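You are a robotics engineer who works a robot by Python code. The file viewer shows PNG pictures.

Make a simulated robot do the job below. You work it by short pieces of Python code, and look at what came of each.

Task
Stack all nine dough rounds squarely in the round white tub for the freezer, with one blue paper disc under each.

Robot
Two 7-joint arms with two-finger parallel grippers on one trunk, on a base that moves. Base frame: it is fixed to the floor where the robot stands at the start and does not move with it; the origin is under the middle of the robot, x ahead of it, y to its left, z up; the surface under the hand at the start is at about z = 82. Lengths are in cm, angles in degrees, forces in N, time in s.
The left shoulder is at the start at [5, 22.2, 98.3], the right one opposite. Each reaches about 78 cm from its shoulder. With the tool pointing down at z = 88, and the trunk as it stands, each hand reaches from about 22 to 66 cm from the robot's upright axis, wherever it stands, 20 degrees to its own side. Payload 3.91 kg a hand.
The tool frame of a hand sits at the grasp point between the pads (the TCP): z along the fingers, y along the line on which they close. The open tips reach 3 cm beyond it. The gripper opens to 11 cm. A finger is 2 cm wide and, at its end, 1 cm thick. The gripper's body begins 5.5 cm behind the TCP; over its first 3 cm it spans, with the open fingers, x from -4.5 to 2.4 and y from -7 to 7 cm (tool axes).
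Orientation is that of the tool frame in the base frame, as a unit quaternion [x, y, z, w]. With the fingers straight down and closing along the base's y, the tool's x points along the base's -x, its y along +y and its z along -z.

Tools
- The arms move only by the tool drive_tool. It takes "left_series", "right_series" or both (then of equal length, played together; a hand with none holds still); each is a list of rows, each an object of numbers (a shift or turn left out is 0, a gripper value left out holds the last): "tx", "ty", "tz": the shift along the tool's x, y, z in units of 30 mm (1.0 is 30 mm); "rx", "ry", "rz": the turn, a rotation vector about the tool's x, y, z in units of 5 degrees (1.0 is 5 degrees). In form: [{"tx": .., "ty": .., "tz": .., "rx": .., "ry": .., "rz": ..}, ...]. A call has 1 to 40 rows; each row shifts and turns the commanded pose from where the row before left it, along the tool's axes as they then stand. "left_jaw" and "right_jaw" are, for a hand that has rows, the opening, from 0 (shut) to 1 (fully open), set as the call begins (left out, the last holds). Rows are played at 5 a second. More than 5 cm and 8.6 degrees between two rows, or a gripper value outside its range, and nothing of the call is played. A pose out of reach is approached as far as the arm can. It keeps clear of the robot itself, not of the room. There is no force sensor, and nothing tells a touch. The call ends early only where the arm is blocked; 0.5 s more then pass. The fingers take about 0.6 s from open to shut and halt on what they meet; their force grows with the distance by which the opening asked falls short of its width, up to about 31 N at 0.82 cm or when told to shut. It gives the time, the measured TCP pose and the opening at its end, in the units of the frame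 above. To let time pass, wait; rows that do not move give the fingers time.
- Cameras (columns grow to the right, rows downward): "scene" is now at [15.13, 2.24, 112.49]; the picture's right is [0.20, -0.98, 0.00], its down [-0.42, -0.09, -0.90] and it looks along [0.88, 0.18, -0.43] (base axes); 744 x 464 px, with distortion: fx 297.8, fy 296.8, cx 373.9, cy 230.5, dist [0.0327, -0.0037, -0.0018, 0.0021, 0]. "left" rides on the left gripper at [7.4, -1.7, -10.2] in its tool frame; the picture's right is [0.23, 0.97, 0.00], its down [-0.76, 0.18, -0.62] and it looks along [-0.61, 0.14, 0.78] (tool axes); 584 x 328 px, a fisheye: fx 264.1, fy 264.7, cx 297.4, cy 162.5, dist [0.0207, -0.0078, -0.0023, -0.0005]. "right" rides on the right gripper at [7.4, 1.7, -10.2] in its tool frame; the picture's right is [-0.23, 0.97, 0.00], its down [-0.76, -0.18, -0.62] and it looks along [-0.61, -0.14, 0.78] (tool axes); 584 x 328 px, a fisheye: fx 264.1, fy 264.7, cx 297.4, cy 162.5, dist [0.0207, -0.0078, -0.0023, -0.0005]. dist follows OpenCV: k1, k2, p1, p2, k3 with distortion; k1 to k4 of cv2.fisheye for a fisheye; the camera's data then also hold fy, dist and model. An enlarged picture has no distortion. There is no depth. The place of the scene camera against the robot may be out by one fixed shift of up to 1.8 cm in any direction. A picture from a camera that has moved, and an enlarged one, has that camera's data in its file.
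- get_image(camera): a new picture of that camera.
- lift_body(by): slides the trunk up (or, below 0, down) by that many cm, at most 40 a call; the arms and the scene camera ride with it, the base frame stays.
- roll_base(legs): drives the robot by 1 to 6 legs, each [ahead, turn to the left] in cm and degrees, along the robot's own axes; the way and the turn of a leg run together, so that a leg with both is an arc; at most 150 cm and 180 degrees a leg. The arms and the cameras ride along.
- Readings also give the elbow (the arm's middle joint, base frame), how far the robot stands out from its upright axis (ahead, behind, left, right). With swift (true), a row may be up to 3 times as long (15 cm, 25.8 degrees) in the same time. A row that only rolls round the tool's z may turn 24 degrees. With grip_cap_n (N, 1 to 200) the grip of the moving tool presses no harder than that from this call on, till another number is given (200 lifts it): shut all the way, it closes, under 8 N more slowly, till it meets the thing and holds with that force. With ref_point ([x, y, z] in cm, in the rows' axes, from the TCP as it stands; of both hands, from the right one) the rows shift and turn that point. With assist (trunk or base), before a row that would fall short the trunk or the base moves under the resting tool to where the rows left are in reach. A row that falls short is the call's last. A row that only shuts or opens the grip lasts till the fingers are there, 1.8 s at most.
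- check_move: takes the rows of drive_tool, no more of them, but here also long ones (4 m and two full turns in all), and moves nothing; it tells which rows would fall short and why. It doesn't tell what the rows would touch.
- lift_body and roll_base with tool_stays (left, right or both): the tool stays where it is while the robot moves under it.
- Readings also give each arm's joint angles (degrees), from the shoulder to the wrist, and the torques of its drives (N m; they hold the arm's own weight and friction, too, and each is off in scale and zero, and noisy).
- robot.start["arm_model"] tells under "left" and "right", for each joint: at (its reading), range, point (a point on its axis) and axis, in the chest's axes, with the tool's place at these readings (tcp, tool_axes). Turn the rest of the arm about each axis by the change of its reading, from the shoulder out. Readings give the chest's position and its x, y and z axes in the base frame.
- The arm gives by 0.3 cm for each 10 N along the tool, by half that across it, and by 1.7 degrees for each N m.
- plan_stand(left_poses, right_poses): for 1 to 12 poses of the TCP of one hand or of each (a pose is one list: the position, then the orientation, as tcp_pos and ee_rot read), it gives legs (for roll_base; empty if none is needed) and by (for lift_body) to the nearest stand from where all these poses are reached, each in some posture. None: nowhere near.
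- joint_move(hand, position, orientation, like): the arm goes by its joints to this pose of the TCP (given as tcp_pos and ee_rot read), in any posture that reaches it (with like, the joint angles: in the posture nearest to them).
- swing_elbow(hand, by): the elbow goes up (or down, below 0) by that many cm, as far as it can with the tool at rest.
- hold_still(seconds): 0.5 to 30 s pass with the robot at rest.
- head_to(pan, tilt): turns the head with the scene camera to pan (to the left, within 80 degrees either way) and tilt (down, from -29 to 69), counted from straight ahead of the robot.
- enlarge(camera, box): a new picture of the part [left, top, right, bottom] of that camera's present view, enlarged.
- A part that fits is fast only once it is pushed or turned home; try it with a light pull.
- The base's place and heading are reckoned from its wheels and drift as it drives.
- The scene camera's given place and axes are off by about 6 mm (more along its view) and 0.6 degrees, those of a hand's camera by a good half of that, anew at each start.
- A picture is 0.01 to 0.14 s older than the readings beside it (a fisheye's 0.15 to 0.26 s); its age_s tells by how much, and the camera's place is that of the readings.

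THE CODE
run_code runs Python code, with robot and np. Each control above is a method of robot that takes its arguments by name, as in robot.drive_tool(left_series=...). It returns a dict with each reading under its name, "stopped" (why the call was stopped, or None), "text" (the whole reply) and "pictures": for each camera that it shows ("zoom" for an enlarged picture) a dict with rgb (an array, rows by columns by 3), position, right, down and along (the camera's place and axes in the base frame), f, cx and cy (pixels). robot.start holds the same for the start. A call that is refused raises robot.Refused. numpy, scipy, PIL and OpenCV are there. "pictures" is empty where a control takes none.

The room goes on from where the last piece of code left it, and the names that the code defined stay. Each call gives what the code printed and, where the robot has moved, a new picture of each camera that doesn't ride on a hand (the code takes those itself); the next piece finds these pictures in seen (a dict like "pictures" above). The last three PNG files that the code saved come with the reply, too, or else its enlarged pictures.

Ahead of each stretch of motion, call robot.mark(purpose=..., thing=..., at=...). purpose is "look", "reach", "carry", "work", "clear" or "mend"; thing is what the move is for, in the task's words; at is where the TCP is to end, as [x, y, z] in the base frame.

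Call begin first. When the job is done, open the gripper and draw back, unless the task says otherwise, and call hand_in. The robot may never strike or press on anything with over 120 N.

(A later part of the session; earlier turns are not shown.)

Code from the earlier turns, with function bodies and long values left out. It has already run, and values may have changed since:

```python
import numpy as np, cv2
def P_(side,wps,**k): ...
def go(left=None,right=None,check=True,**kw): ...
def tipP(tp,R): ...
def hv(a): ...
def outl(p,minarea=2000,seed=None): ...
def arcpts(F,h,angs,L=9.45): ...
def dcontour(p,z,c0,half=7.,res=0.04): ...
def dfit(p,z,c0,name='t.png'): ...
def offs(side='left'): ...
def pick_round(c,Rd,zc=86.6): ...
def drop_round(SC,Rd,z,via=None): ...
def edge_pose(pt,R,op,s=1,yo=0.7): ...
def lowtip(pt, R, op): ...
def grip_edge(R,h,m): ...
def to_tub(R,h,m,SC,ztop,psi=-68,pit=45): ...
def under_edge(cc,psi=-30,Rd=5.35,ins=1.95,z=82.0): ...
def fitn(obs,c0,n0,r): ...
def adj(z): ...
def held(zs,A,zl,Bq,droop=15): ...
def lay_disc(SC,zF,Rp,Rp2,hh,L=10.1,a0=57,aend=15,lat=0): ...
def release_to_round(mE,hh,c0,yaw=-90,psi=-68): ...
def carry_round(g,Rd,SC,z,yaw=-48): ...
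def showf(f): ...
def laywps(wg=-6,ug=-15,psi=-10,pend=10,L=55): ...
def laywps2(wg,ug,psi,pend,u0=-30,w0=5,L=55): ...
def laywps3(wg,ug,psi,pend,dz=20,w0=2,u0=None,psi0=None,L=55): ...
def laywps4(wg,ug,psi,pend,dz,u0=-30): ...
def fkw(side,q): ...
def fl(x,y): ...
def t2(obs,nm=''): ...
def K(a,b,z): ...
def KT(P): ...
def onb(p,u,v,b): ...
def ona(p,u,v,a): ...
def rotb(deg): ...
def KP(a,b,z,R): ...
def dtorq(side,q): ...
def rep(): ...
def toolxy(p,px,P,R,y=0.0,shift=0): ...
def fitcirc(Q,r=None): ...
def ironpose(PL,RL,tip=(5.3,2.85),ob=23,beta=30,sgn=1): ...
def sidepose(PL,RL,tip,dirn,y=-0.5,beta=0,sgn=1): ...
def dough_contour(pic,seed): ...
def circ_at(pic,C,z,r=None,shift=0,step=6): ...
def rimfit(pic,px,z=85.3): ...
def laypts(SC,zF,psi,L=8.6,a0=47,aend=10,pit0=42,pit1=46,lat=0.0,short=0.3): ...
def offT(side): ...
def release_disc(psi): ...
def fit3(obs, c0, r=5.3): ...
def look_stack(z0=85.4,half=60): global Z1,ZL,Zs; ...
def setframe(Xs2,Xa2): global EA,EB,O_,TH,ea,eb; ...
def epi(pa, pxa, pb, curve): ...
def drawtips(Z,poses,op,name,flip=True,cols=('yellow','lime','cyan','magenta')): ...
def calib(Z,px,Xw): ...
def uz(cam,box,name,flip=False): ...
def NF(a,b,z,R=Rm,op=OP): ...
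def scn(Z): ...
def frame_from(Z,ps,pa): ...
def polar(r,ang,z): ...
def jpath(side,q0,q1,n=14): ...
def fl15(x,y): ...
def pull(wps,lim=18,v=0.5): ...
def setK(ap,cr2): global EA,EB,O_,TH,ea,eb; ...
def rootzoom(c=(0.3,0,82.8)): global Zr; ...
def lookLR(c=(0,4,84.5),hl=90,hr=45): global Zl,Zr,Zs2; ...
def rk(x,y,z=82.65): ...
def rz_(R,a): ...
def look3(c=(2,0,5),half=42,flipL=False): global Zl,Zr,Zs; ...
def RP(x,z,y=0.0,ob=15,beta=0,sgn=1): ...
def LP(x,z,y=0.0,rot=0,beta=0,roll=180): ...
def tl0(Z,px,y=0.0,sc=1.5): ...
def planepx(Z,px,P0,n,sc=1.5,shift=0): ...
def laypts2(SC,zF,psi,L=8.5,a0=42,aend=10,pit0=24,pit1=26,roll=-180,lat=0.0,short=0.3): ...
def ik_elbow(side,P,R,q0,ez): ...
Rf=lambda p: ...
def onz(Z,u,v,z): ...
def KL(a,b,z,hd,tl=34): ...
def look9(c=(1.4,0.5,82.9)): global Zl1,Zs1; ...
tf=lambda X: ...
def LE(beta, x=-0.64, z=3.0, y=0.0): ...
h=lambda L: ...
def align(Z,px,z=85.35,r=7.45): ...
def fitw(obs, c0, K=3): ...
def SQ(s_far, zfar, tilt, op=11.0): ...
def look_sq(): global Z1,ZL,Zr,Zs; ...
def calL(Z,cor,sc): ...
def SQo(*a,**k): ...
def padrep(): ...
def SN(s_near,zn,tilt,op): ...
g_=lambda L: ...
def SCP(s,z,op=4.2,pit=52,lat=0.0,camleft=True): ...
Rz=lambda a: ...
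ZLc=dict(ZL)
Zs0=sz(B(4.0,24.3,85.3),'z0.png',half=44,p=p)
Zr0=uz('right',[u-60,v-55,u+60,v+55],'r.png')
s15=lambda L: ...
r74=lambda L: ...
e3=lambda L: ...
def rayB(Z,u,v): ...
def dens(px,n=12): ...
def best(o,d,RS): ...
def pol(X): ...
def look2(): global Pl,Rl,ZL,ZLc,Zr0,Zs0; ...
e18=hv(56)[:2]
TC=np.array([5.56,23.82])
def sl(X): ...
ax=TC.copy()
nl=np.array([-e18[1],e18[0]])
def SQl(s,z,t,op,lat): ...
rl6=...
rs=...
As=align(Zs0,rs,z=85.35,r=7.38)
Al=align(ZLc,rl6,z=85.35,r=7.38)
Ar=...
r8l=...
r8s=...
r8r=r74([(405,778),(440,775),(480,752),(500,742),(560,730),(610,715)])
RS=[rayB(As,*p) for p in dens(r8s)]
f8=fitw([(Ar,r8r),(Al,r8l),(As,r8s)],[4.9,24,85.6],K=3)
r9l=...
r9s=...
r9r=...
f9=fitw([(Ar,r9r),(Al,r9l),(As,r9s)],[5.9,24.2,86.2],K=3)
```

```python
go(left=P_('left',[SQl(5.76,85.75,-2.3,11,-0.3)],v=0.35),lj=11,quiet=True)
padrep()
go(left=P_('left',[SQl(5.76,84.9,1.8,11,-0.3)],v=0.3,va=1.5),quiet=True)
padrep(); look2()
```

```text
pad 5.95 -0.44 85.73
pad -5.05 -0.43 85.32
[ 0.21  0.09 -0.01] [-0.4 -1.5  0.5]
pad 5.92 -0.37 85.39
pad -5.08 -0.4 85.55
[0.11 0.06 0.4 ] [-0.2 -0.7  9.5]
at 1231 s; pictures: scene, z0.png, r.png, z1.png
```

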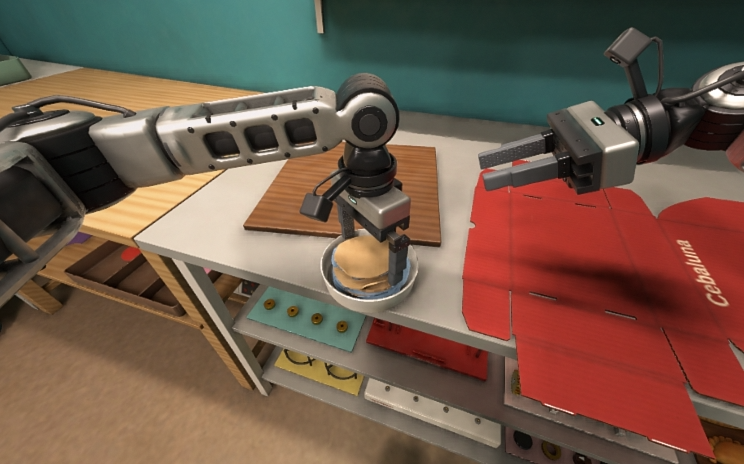

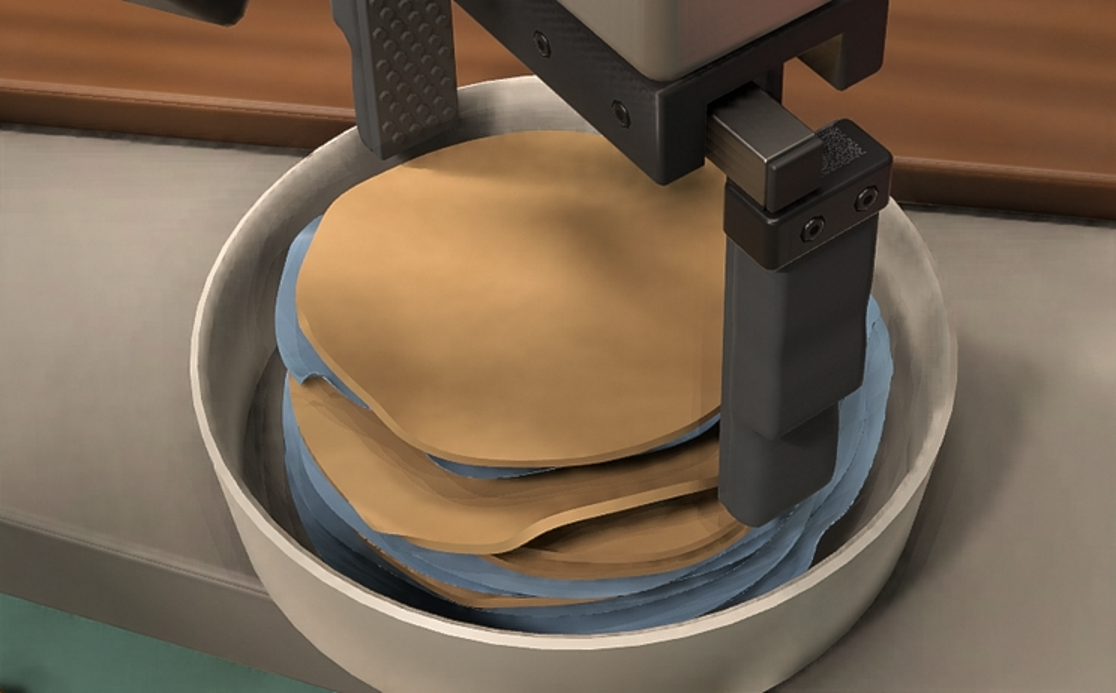

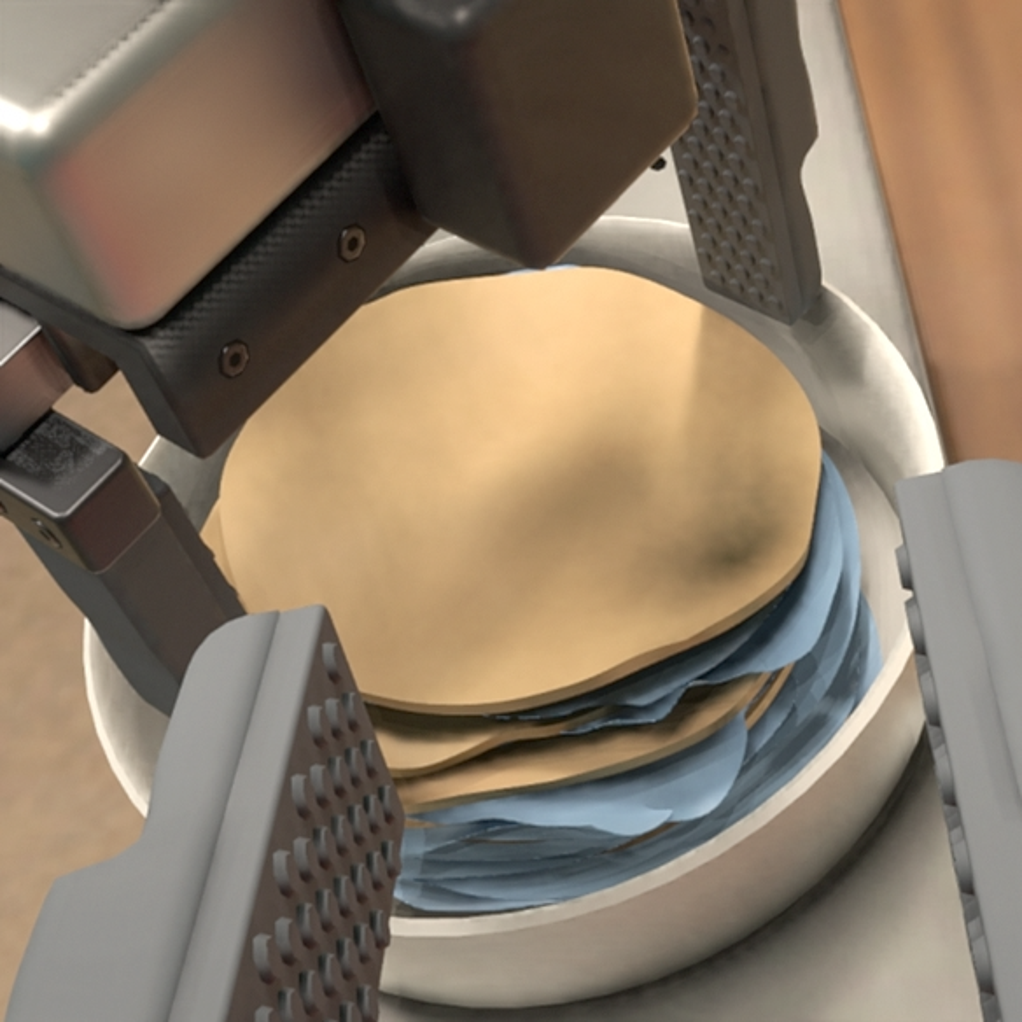

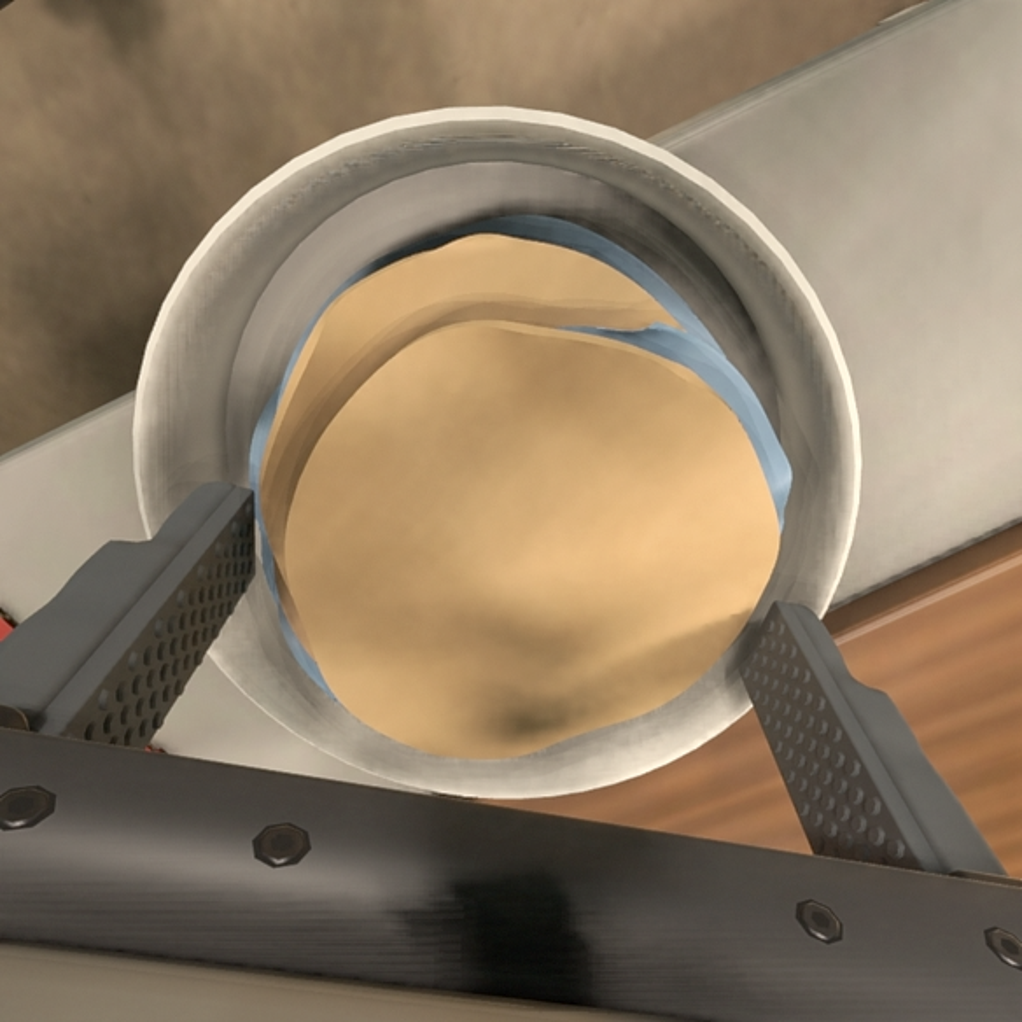

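```python
go(left=[SQl(5.68,85.3,0.6,11,-0.3),SQl(5.56,85.3,0.6,11,-0.3),SQl(5.56,85.05,1.4,11,-0.3),SQl(5.56,84.85,2.2,11,-0.3)],quiet=True)
padrep(); look2()
```

```text
pad 5.76 -0.23 85.5
pad -5.24 -0.28 85.76
[0.04 0.16 0.57] [ 0.6  0.6 10.4]
at 1232 s; pictures: scene, z0.png, r.png, z1.png
```

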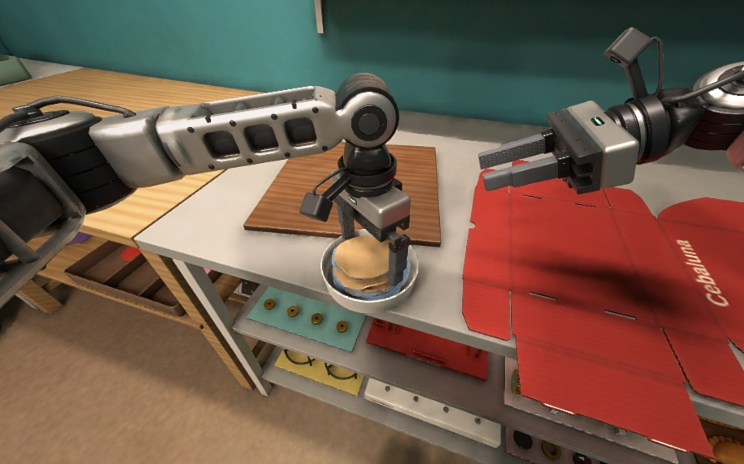

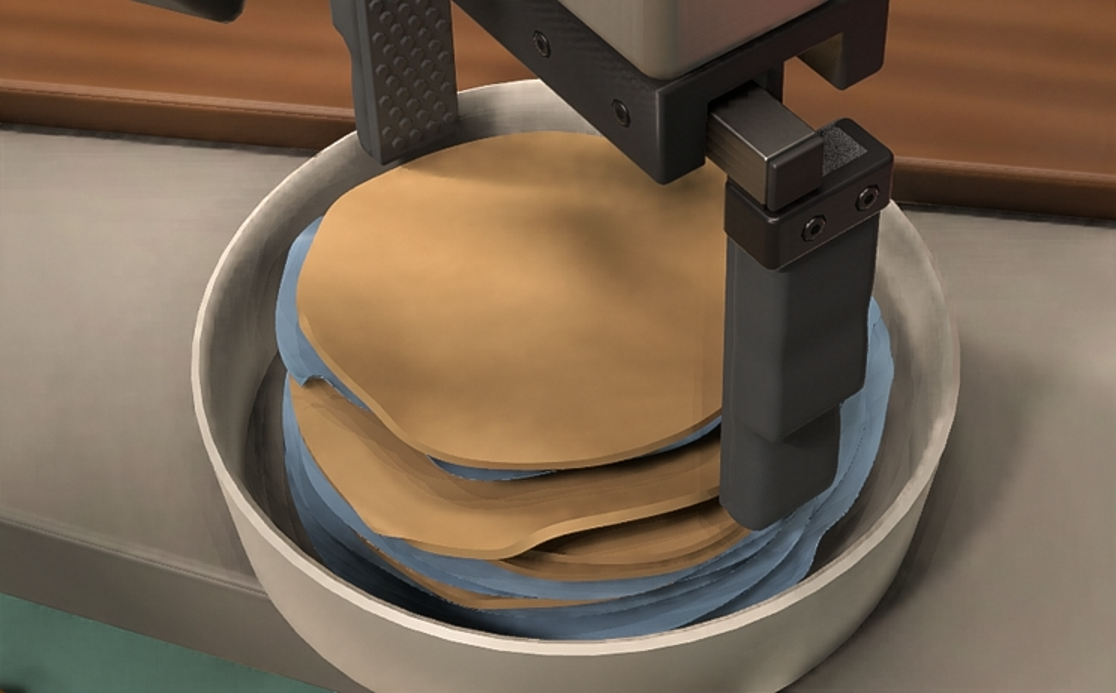

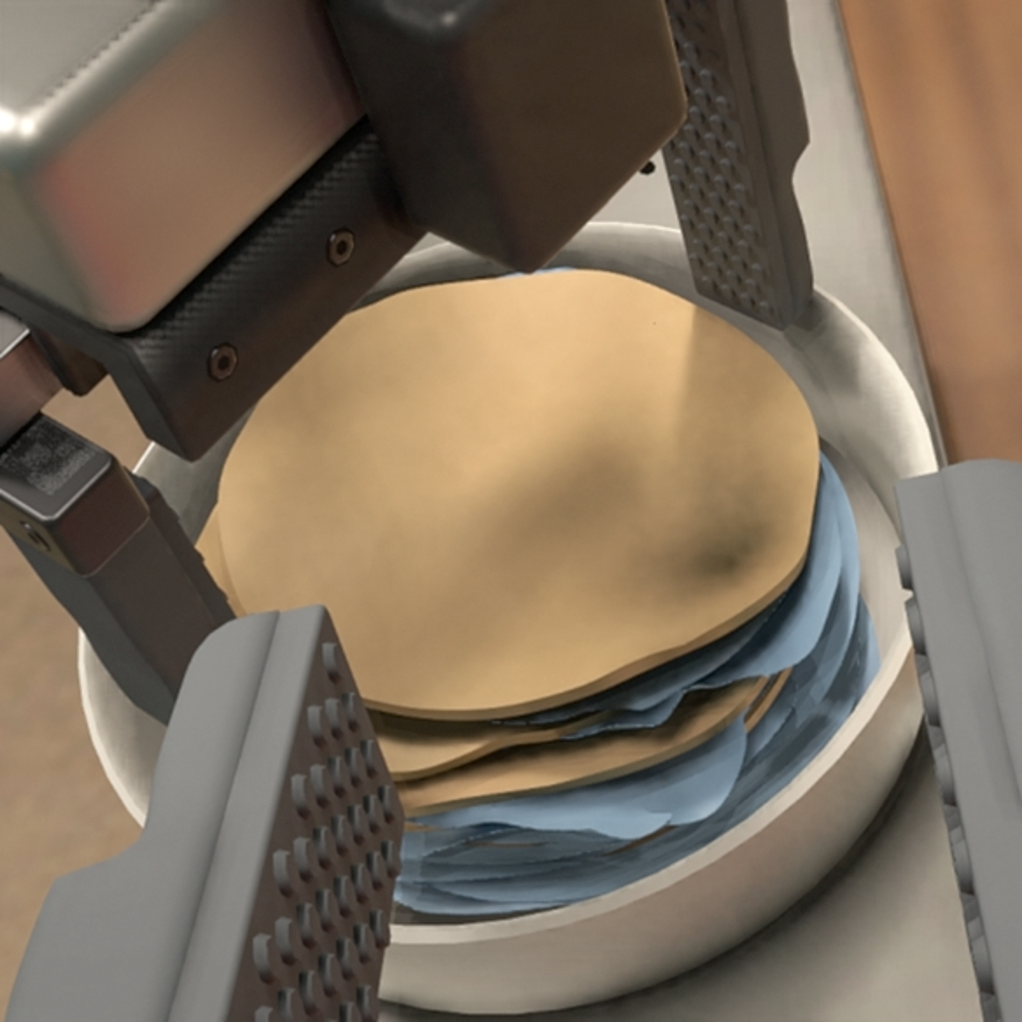

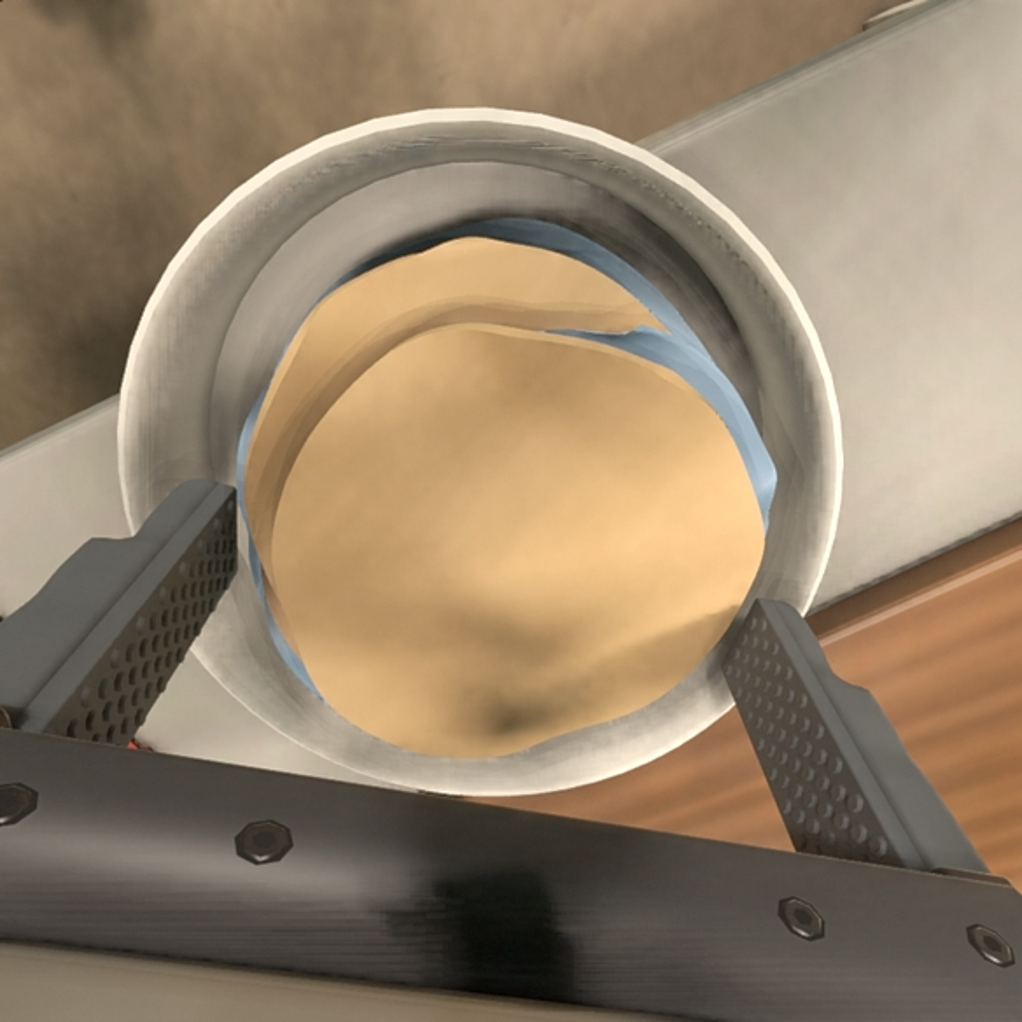

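```python
go(left=[SQl(5.62,85.4,1.2,11,-0.25),SQl(5.62,85.8,0,11,-0.25),SQl(5.55,85.85,-1.0,11,-0.1),SQl(5.45,85.85,-1.6,11,0.02)],quiet=True)
padrep(); look2()
```

```text
pad 5.59 -0.07 85.92
pad -5.4 -0.1 85.64
[0.15 0.08 0.08] [ 0.9 -1.3  1.5]
at 1234 s; pictures: scene, z0.png, r.png, z1.png
```

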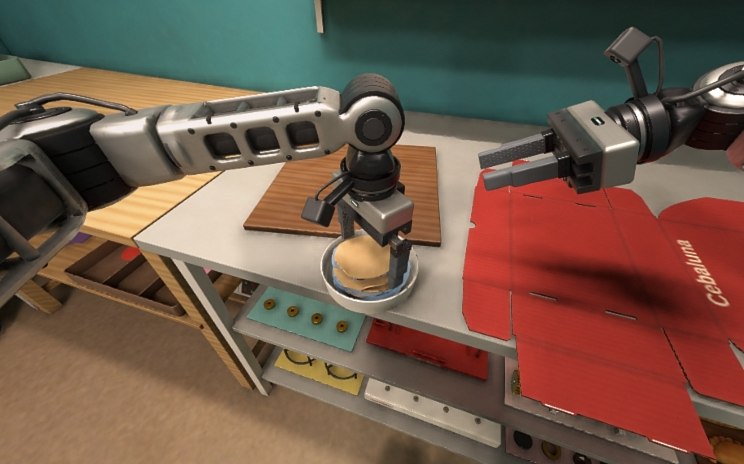

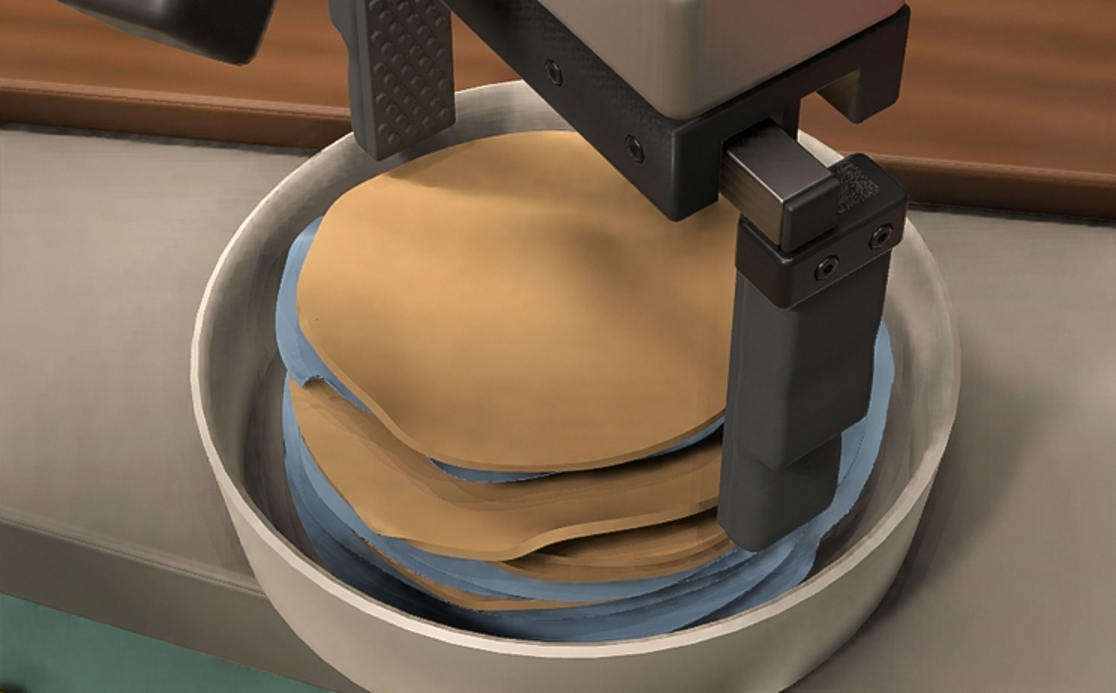

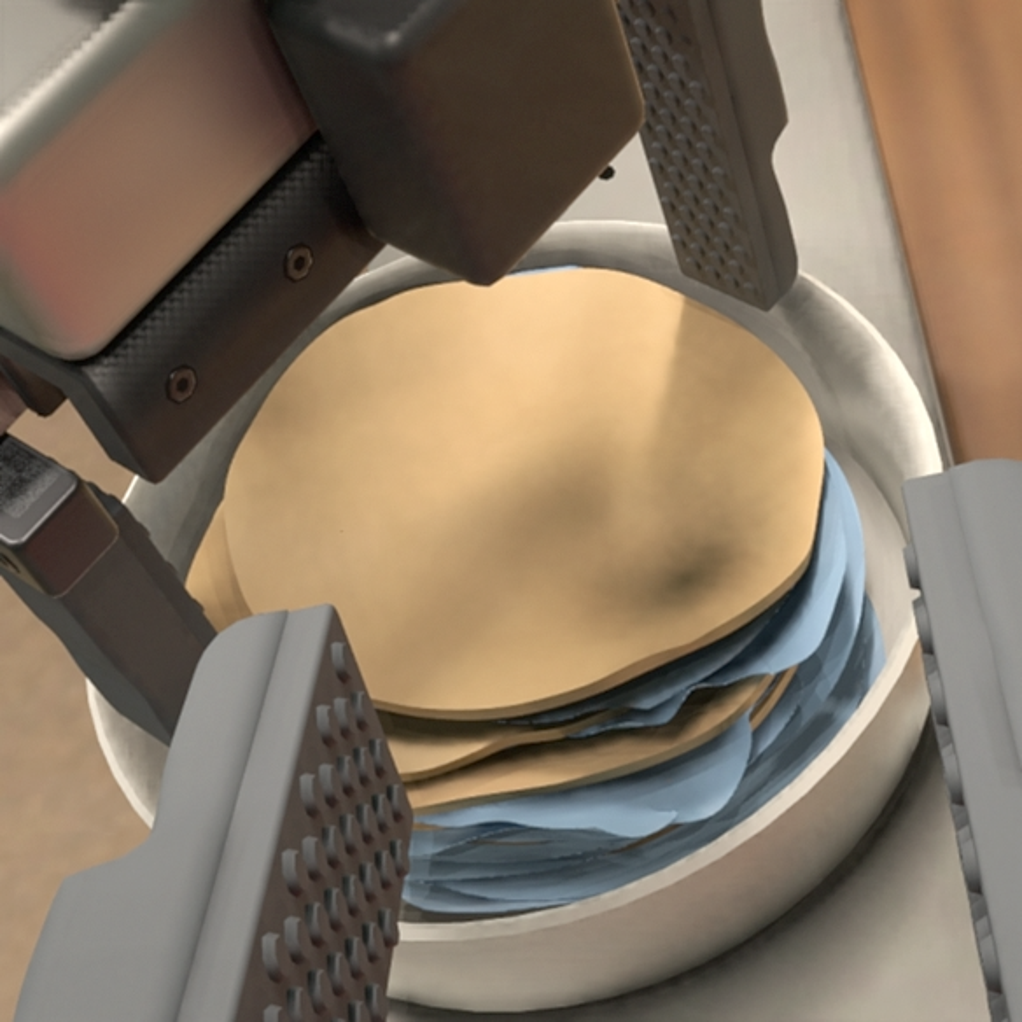

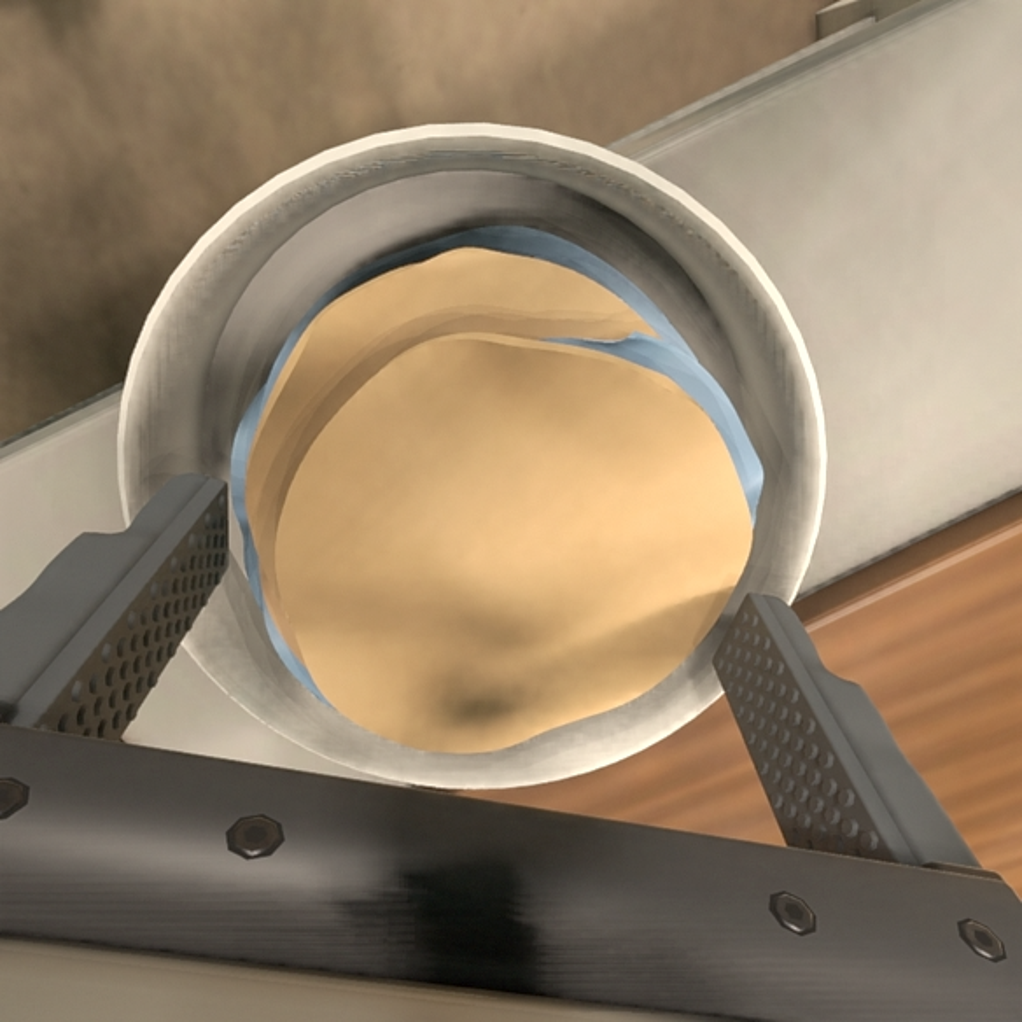

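```python
rl7=r74([(117,460),(130,365),(175,272),(250,195),(350,143),(470,123),(570,137),(680,190),(765,272),(815,365),(827,460),(815,540),(793,600),(710,705),(610,765),(490,789),(330,762),(260,722),(195,655)])
c_=fitcirc(np.array([onz(ZLc,u,v,85.35)[:2] for u,v in rl7]))[0]; print(c_,(c_[:2]-ax)@e18,(c_[:2]-ax)@nl)
go(left=P_('left',[SQl(5.45,84.95,1.5,11,0.02)],v=0.3,va=1.5),quiet=True)
padrep(); look2()
```

```text
[ 5.23 23.68  7.27] -0.29501976198613994 0.19556409522979415
pad 5.66 -0.06 85.06
pad -5.33 -0.09 85.3
[0.19 0.12 0.09] [ 0.9 -1.   1.8]
at 1235 s; pictures: scene, z0.png, r.png, z1.png
```

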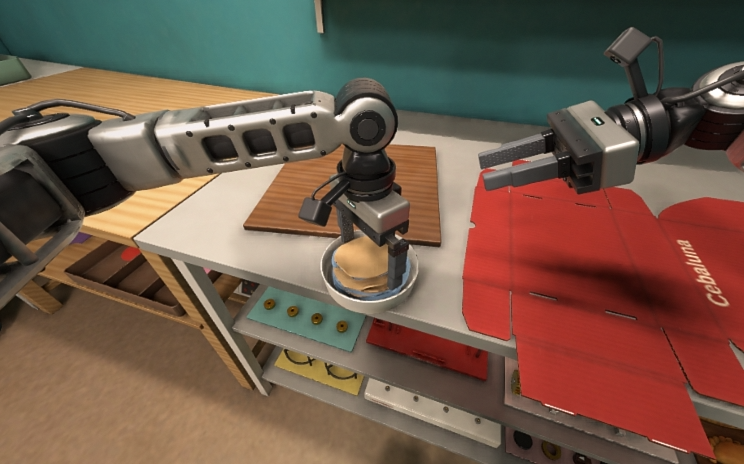

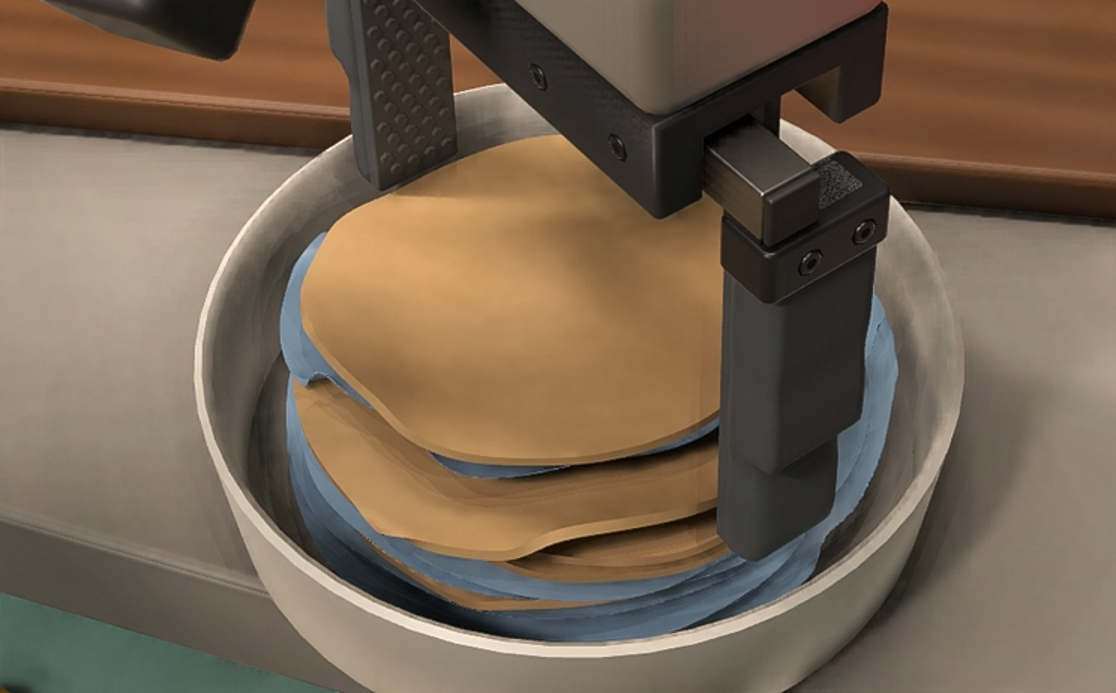

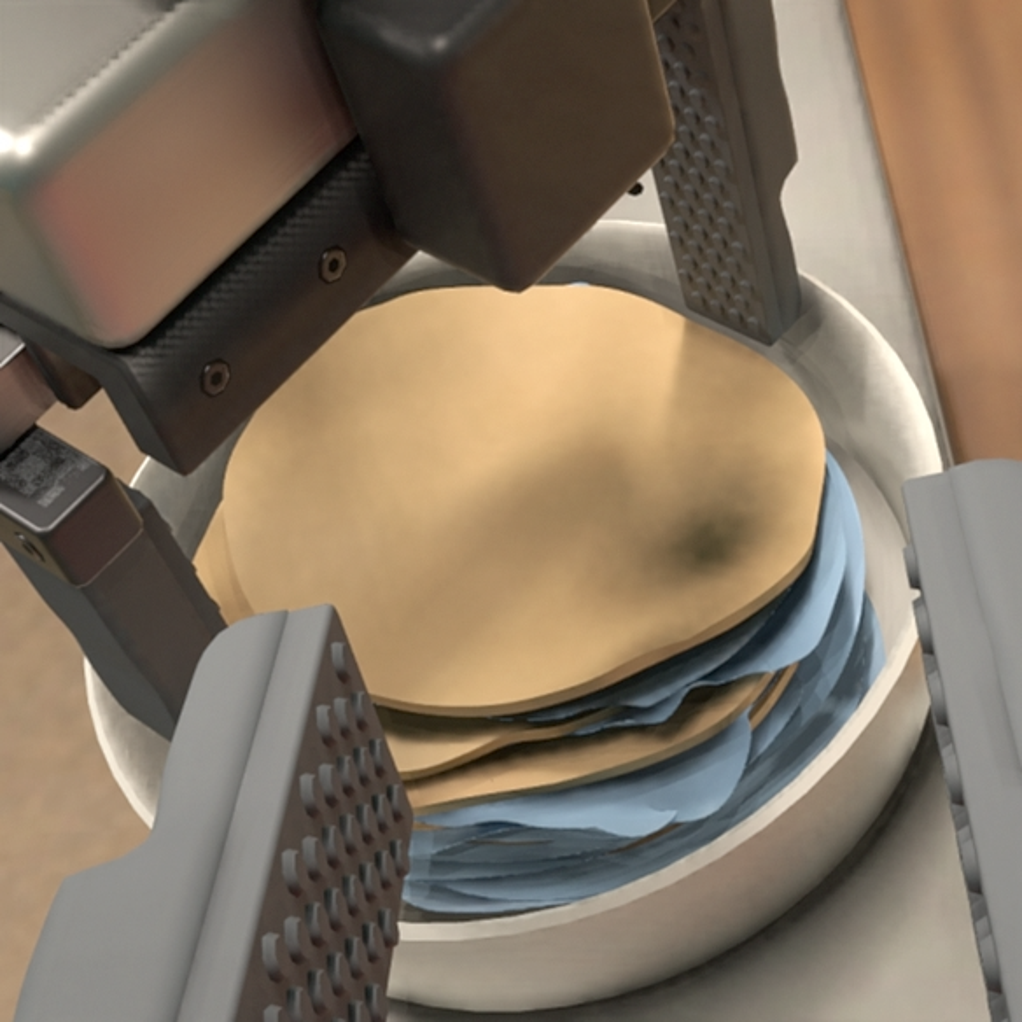

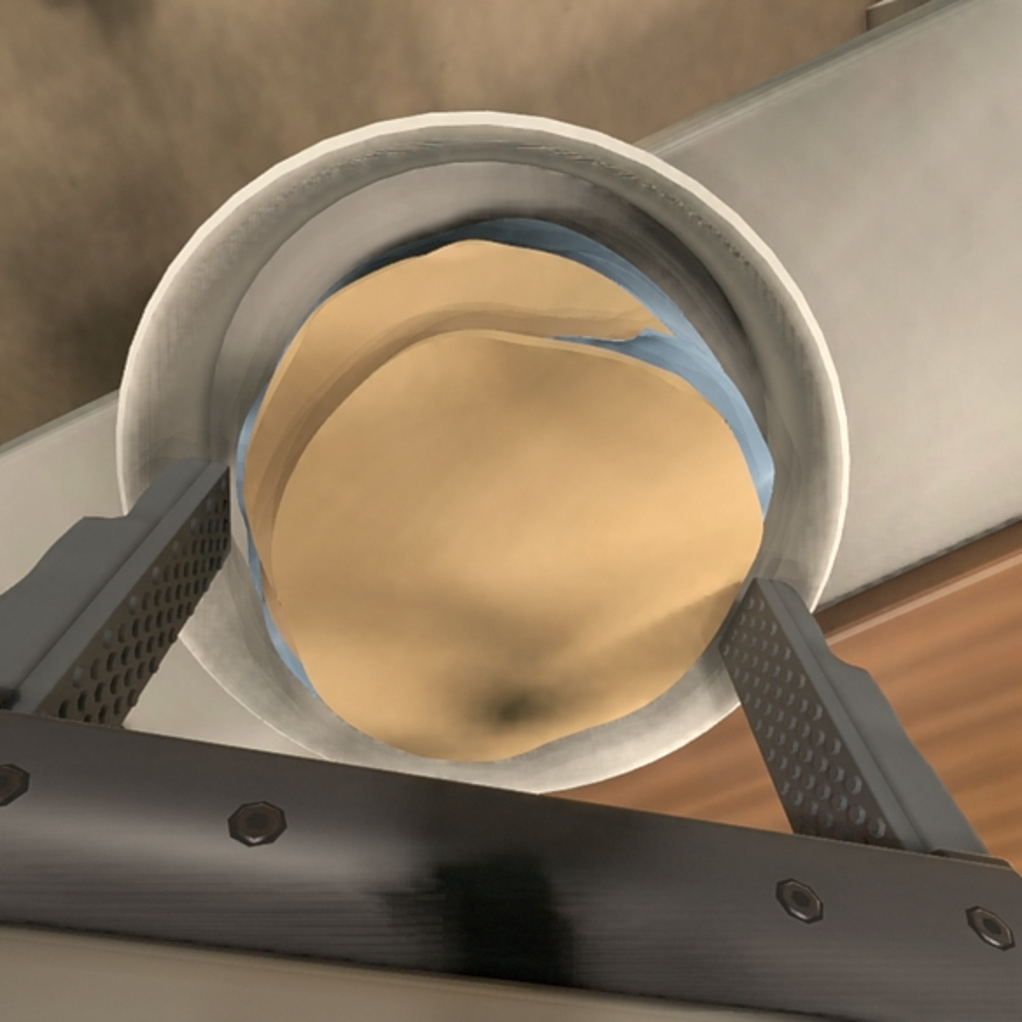

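```python
go(left=[SQl(5.12,84.85,2.0,10.68,0.02),SQl(5.12,84.8,2.2,10.68,0.02)],lj=10.68,quiet=True)
go(left=[SQl(4.8,84.8,2.2,10.36,0.02)],lj=10.36,quiet=True)
padrep(); look2()
```

```text
pad 5.13 0.09 85.0
pad -5.27 0.06 85.35
[0.11 0.28 0.17] [0.7 0.3 1.4]
at 1236 s; pictures: scene, z0.png, r.png, z1.png
```

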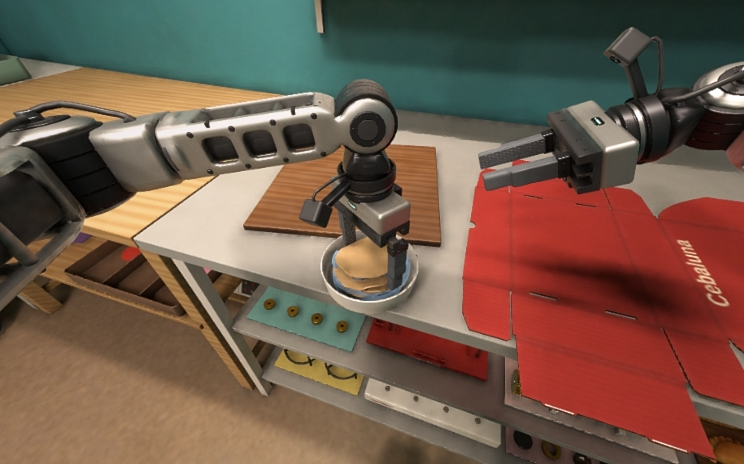

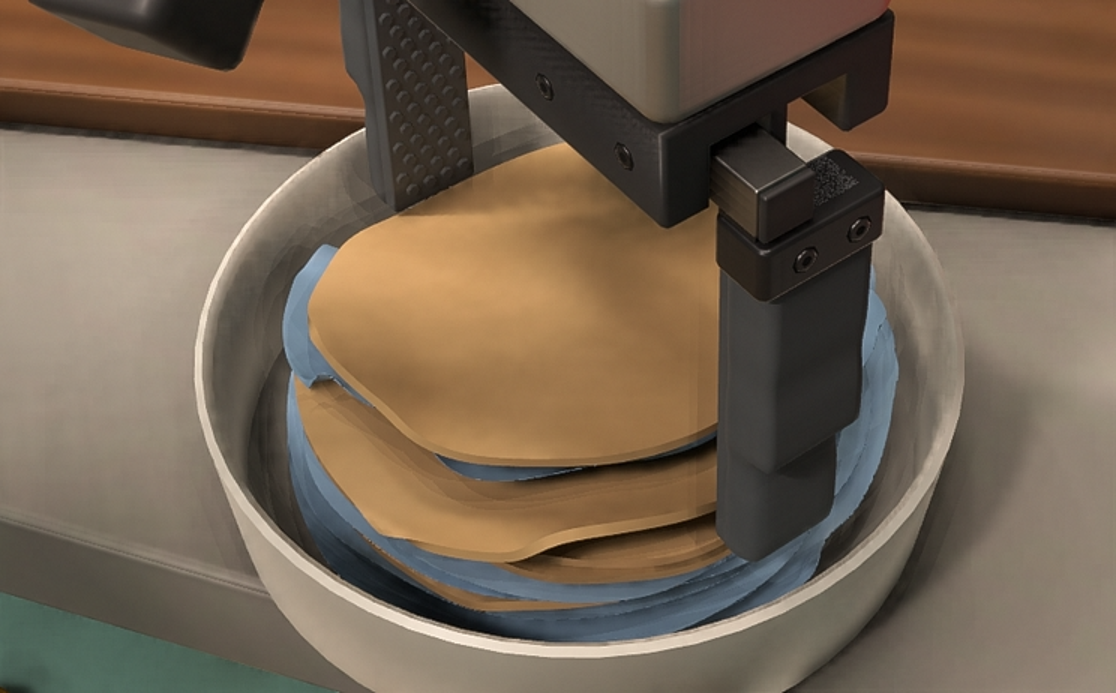

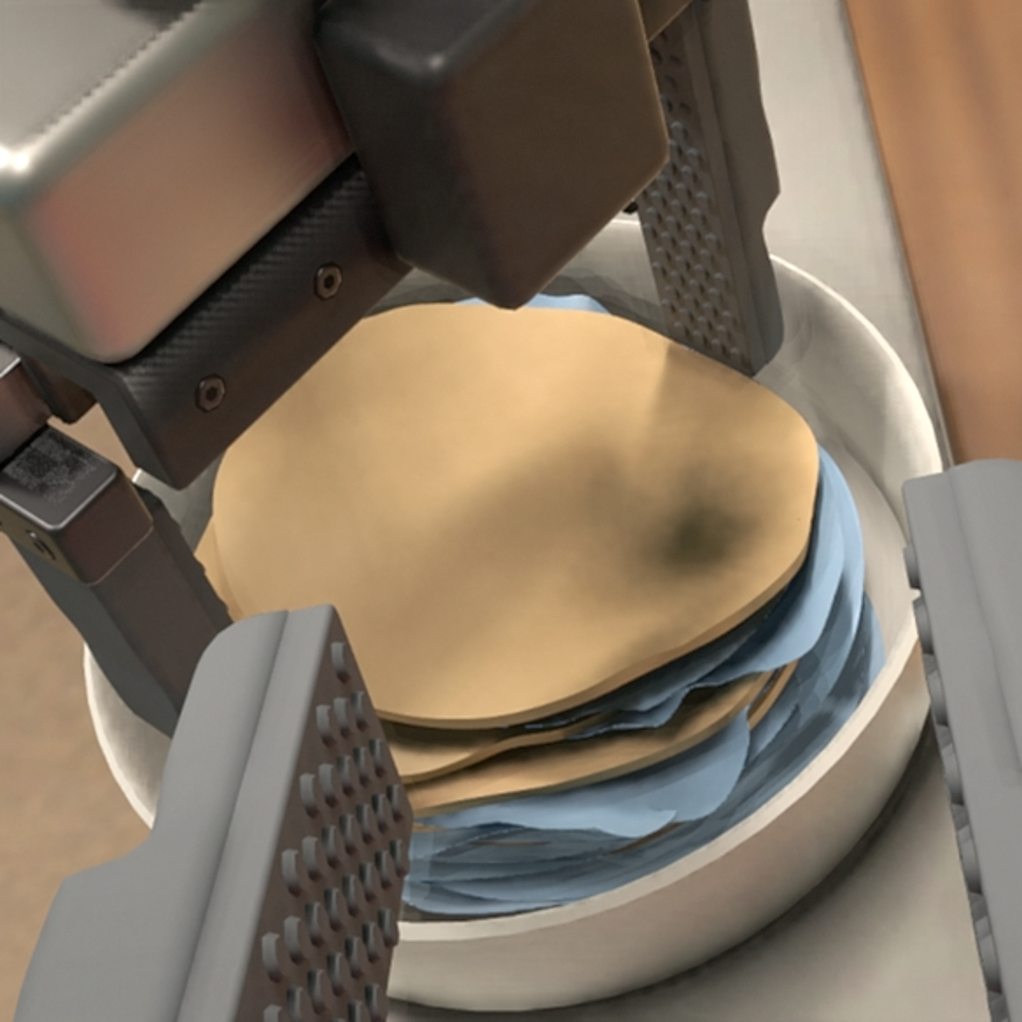

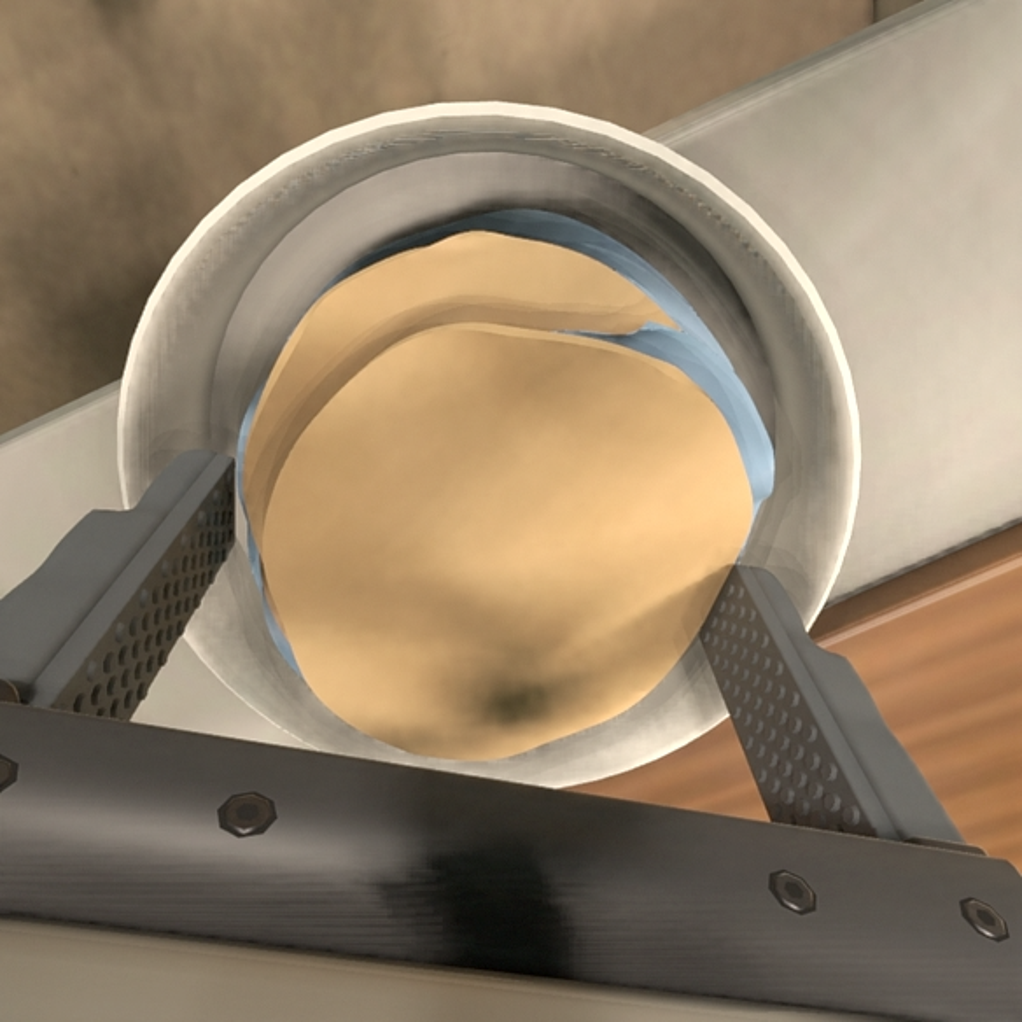

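```python
go(left=[SQl(4.47,84.9,1.9,10.03,0.05)],lj=10.03,quiet=True)
padrep(); look2()
```

```text
pad 4.68 0.09 85.01
pad -5.33 0.06 85.35
[0.09 0.2  0.12] [-0.1 -0.2  1.1]
at 1237 s; pictures: scene, z0.png, r.png, z1.png
```

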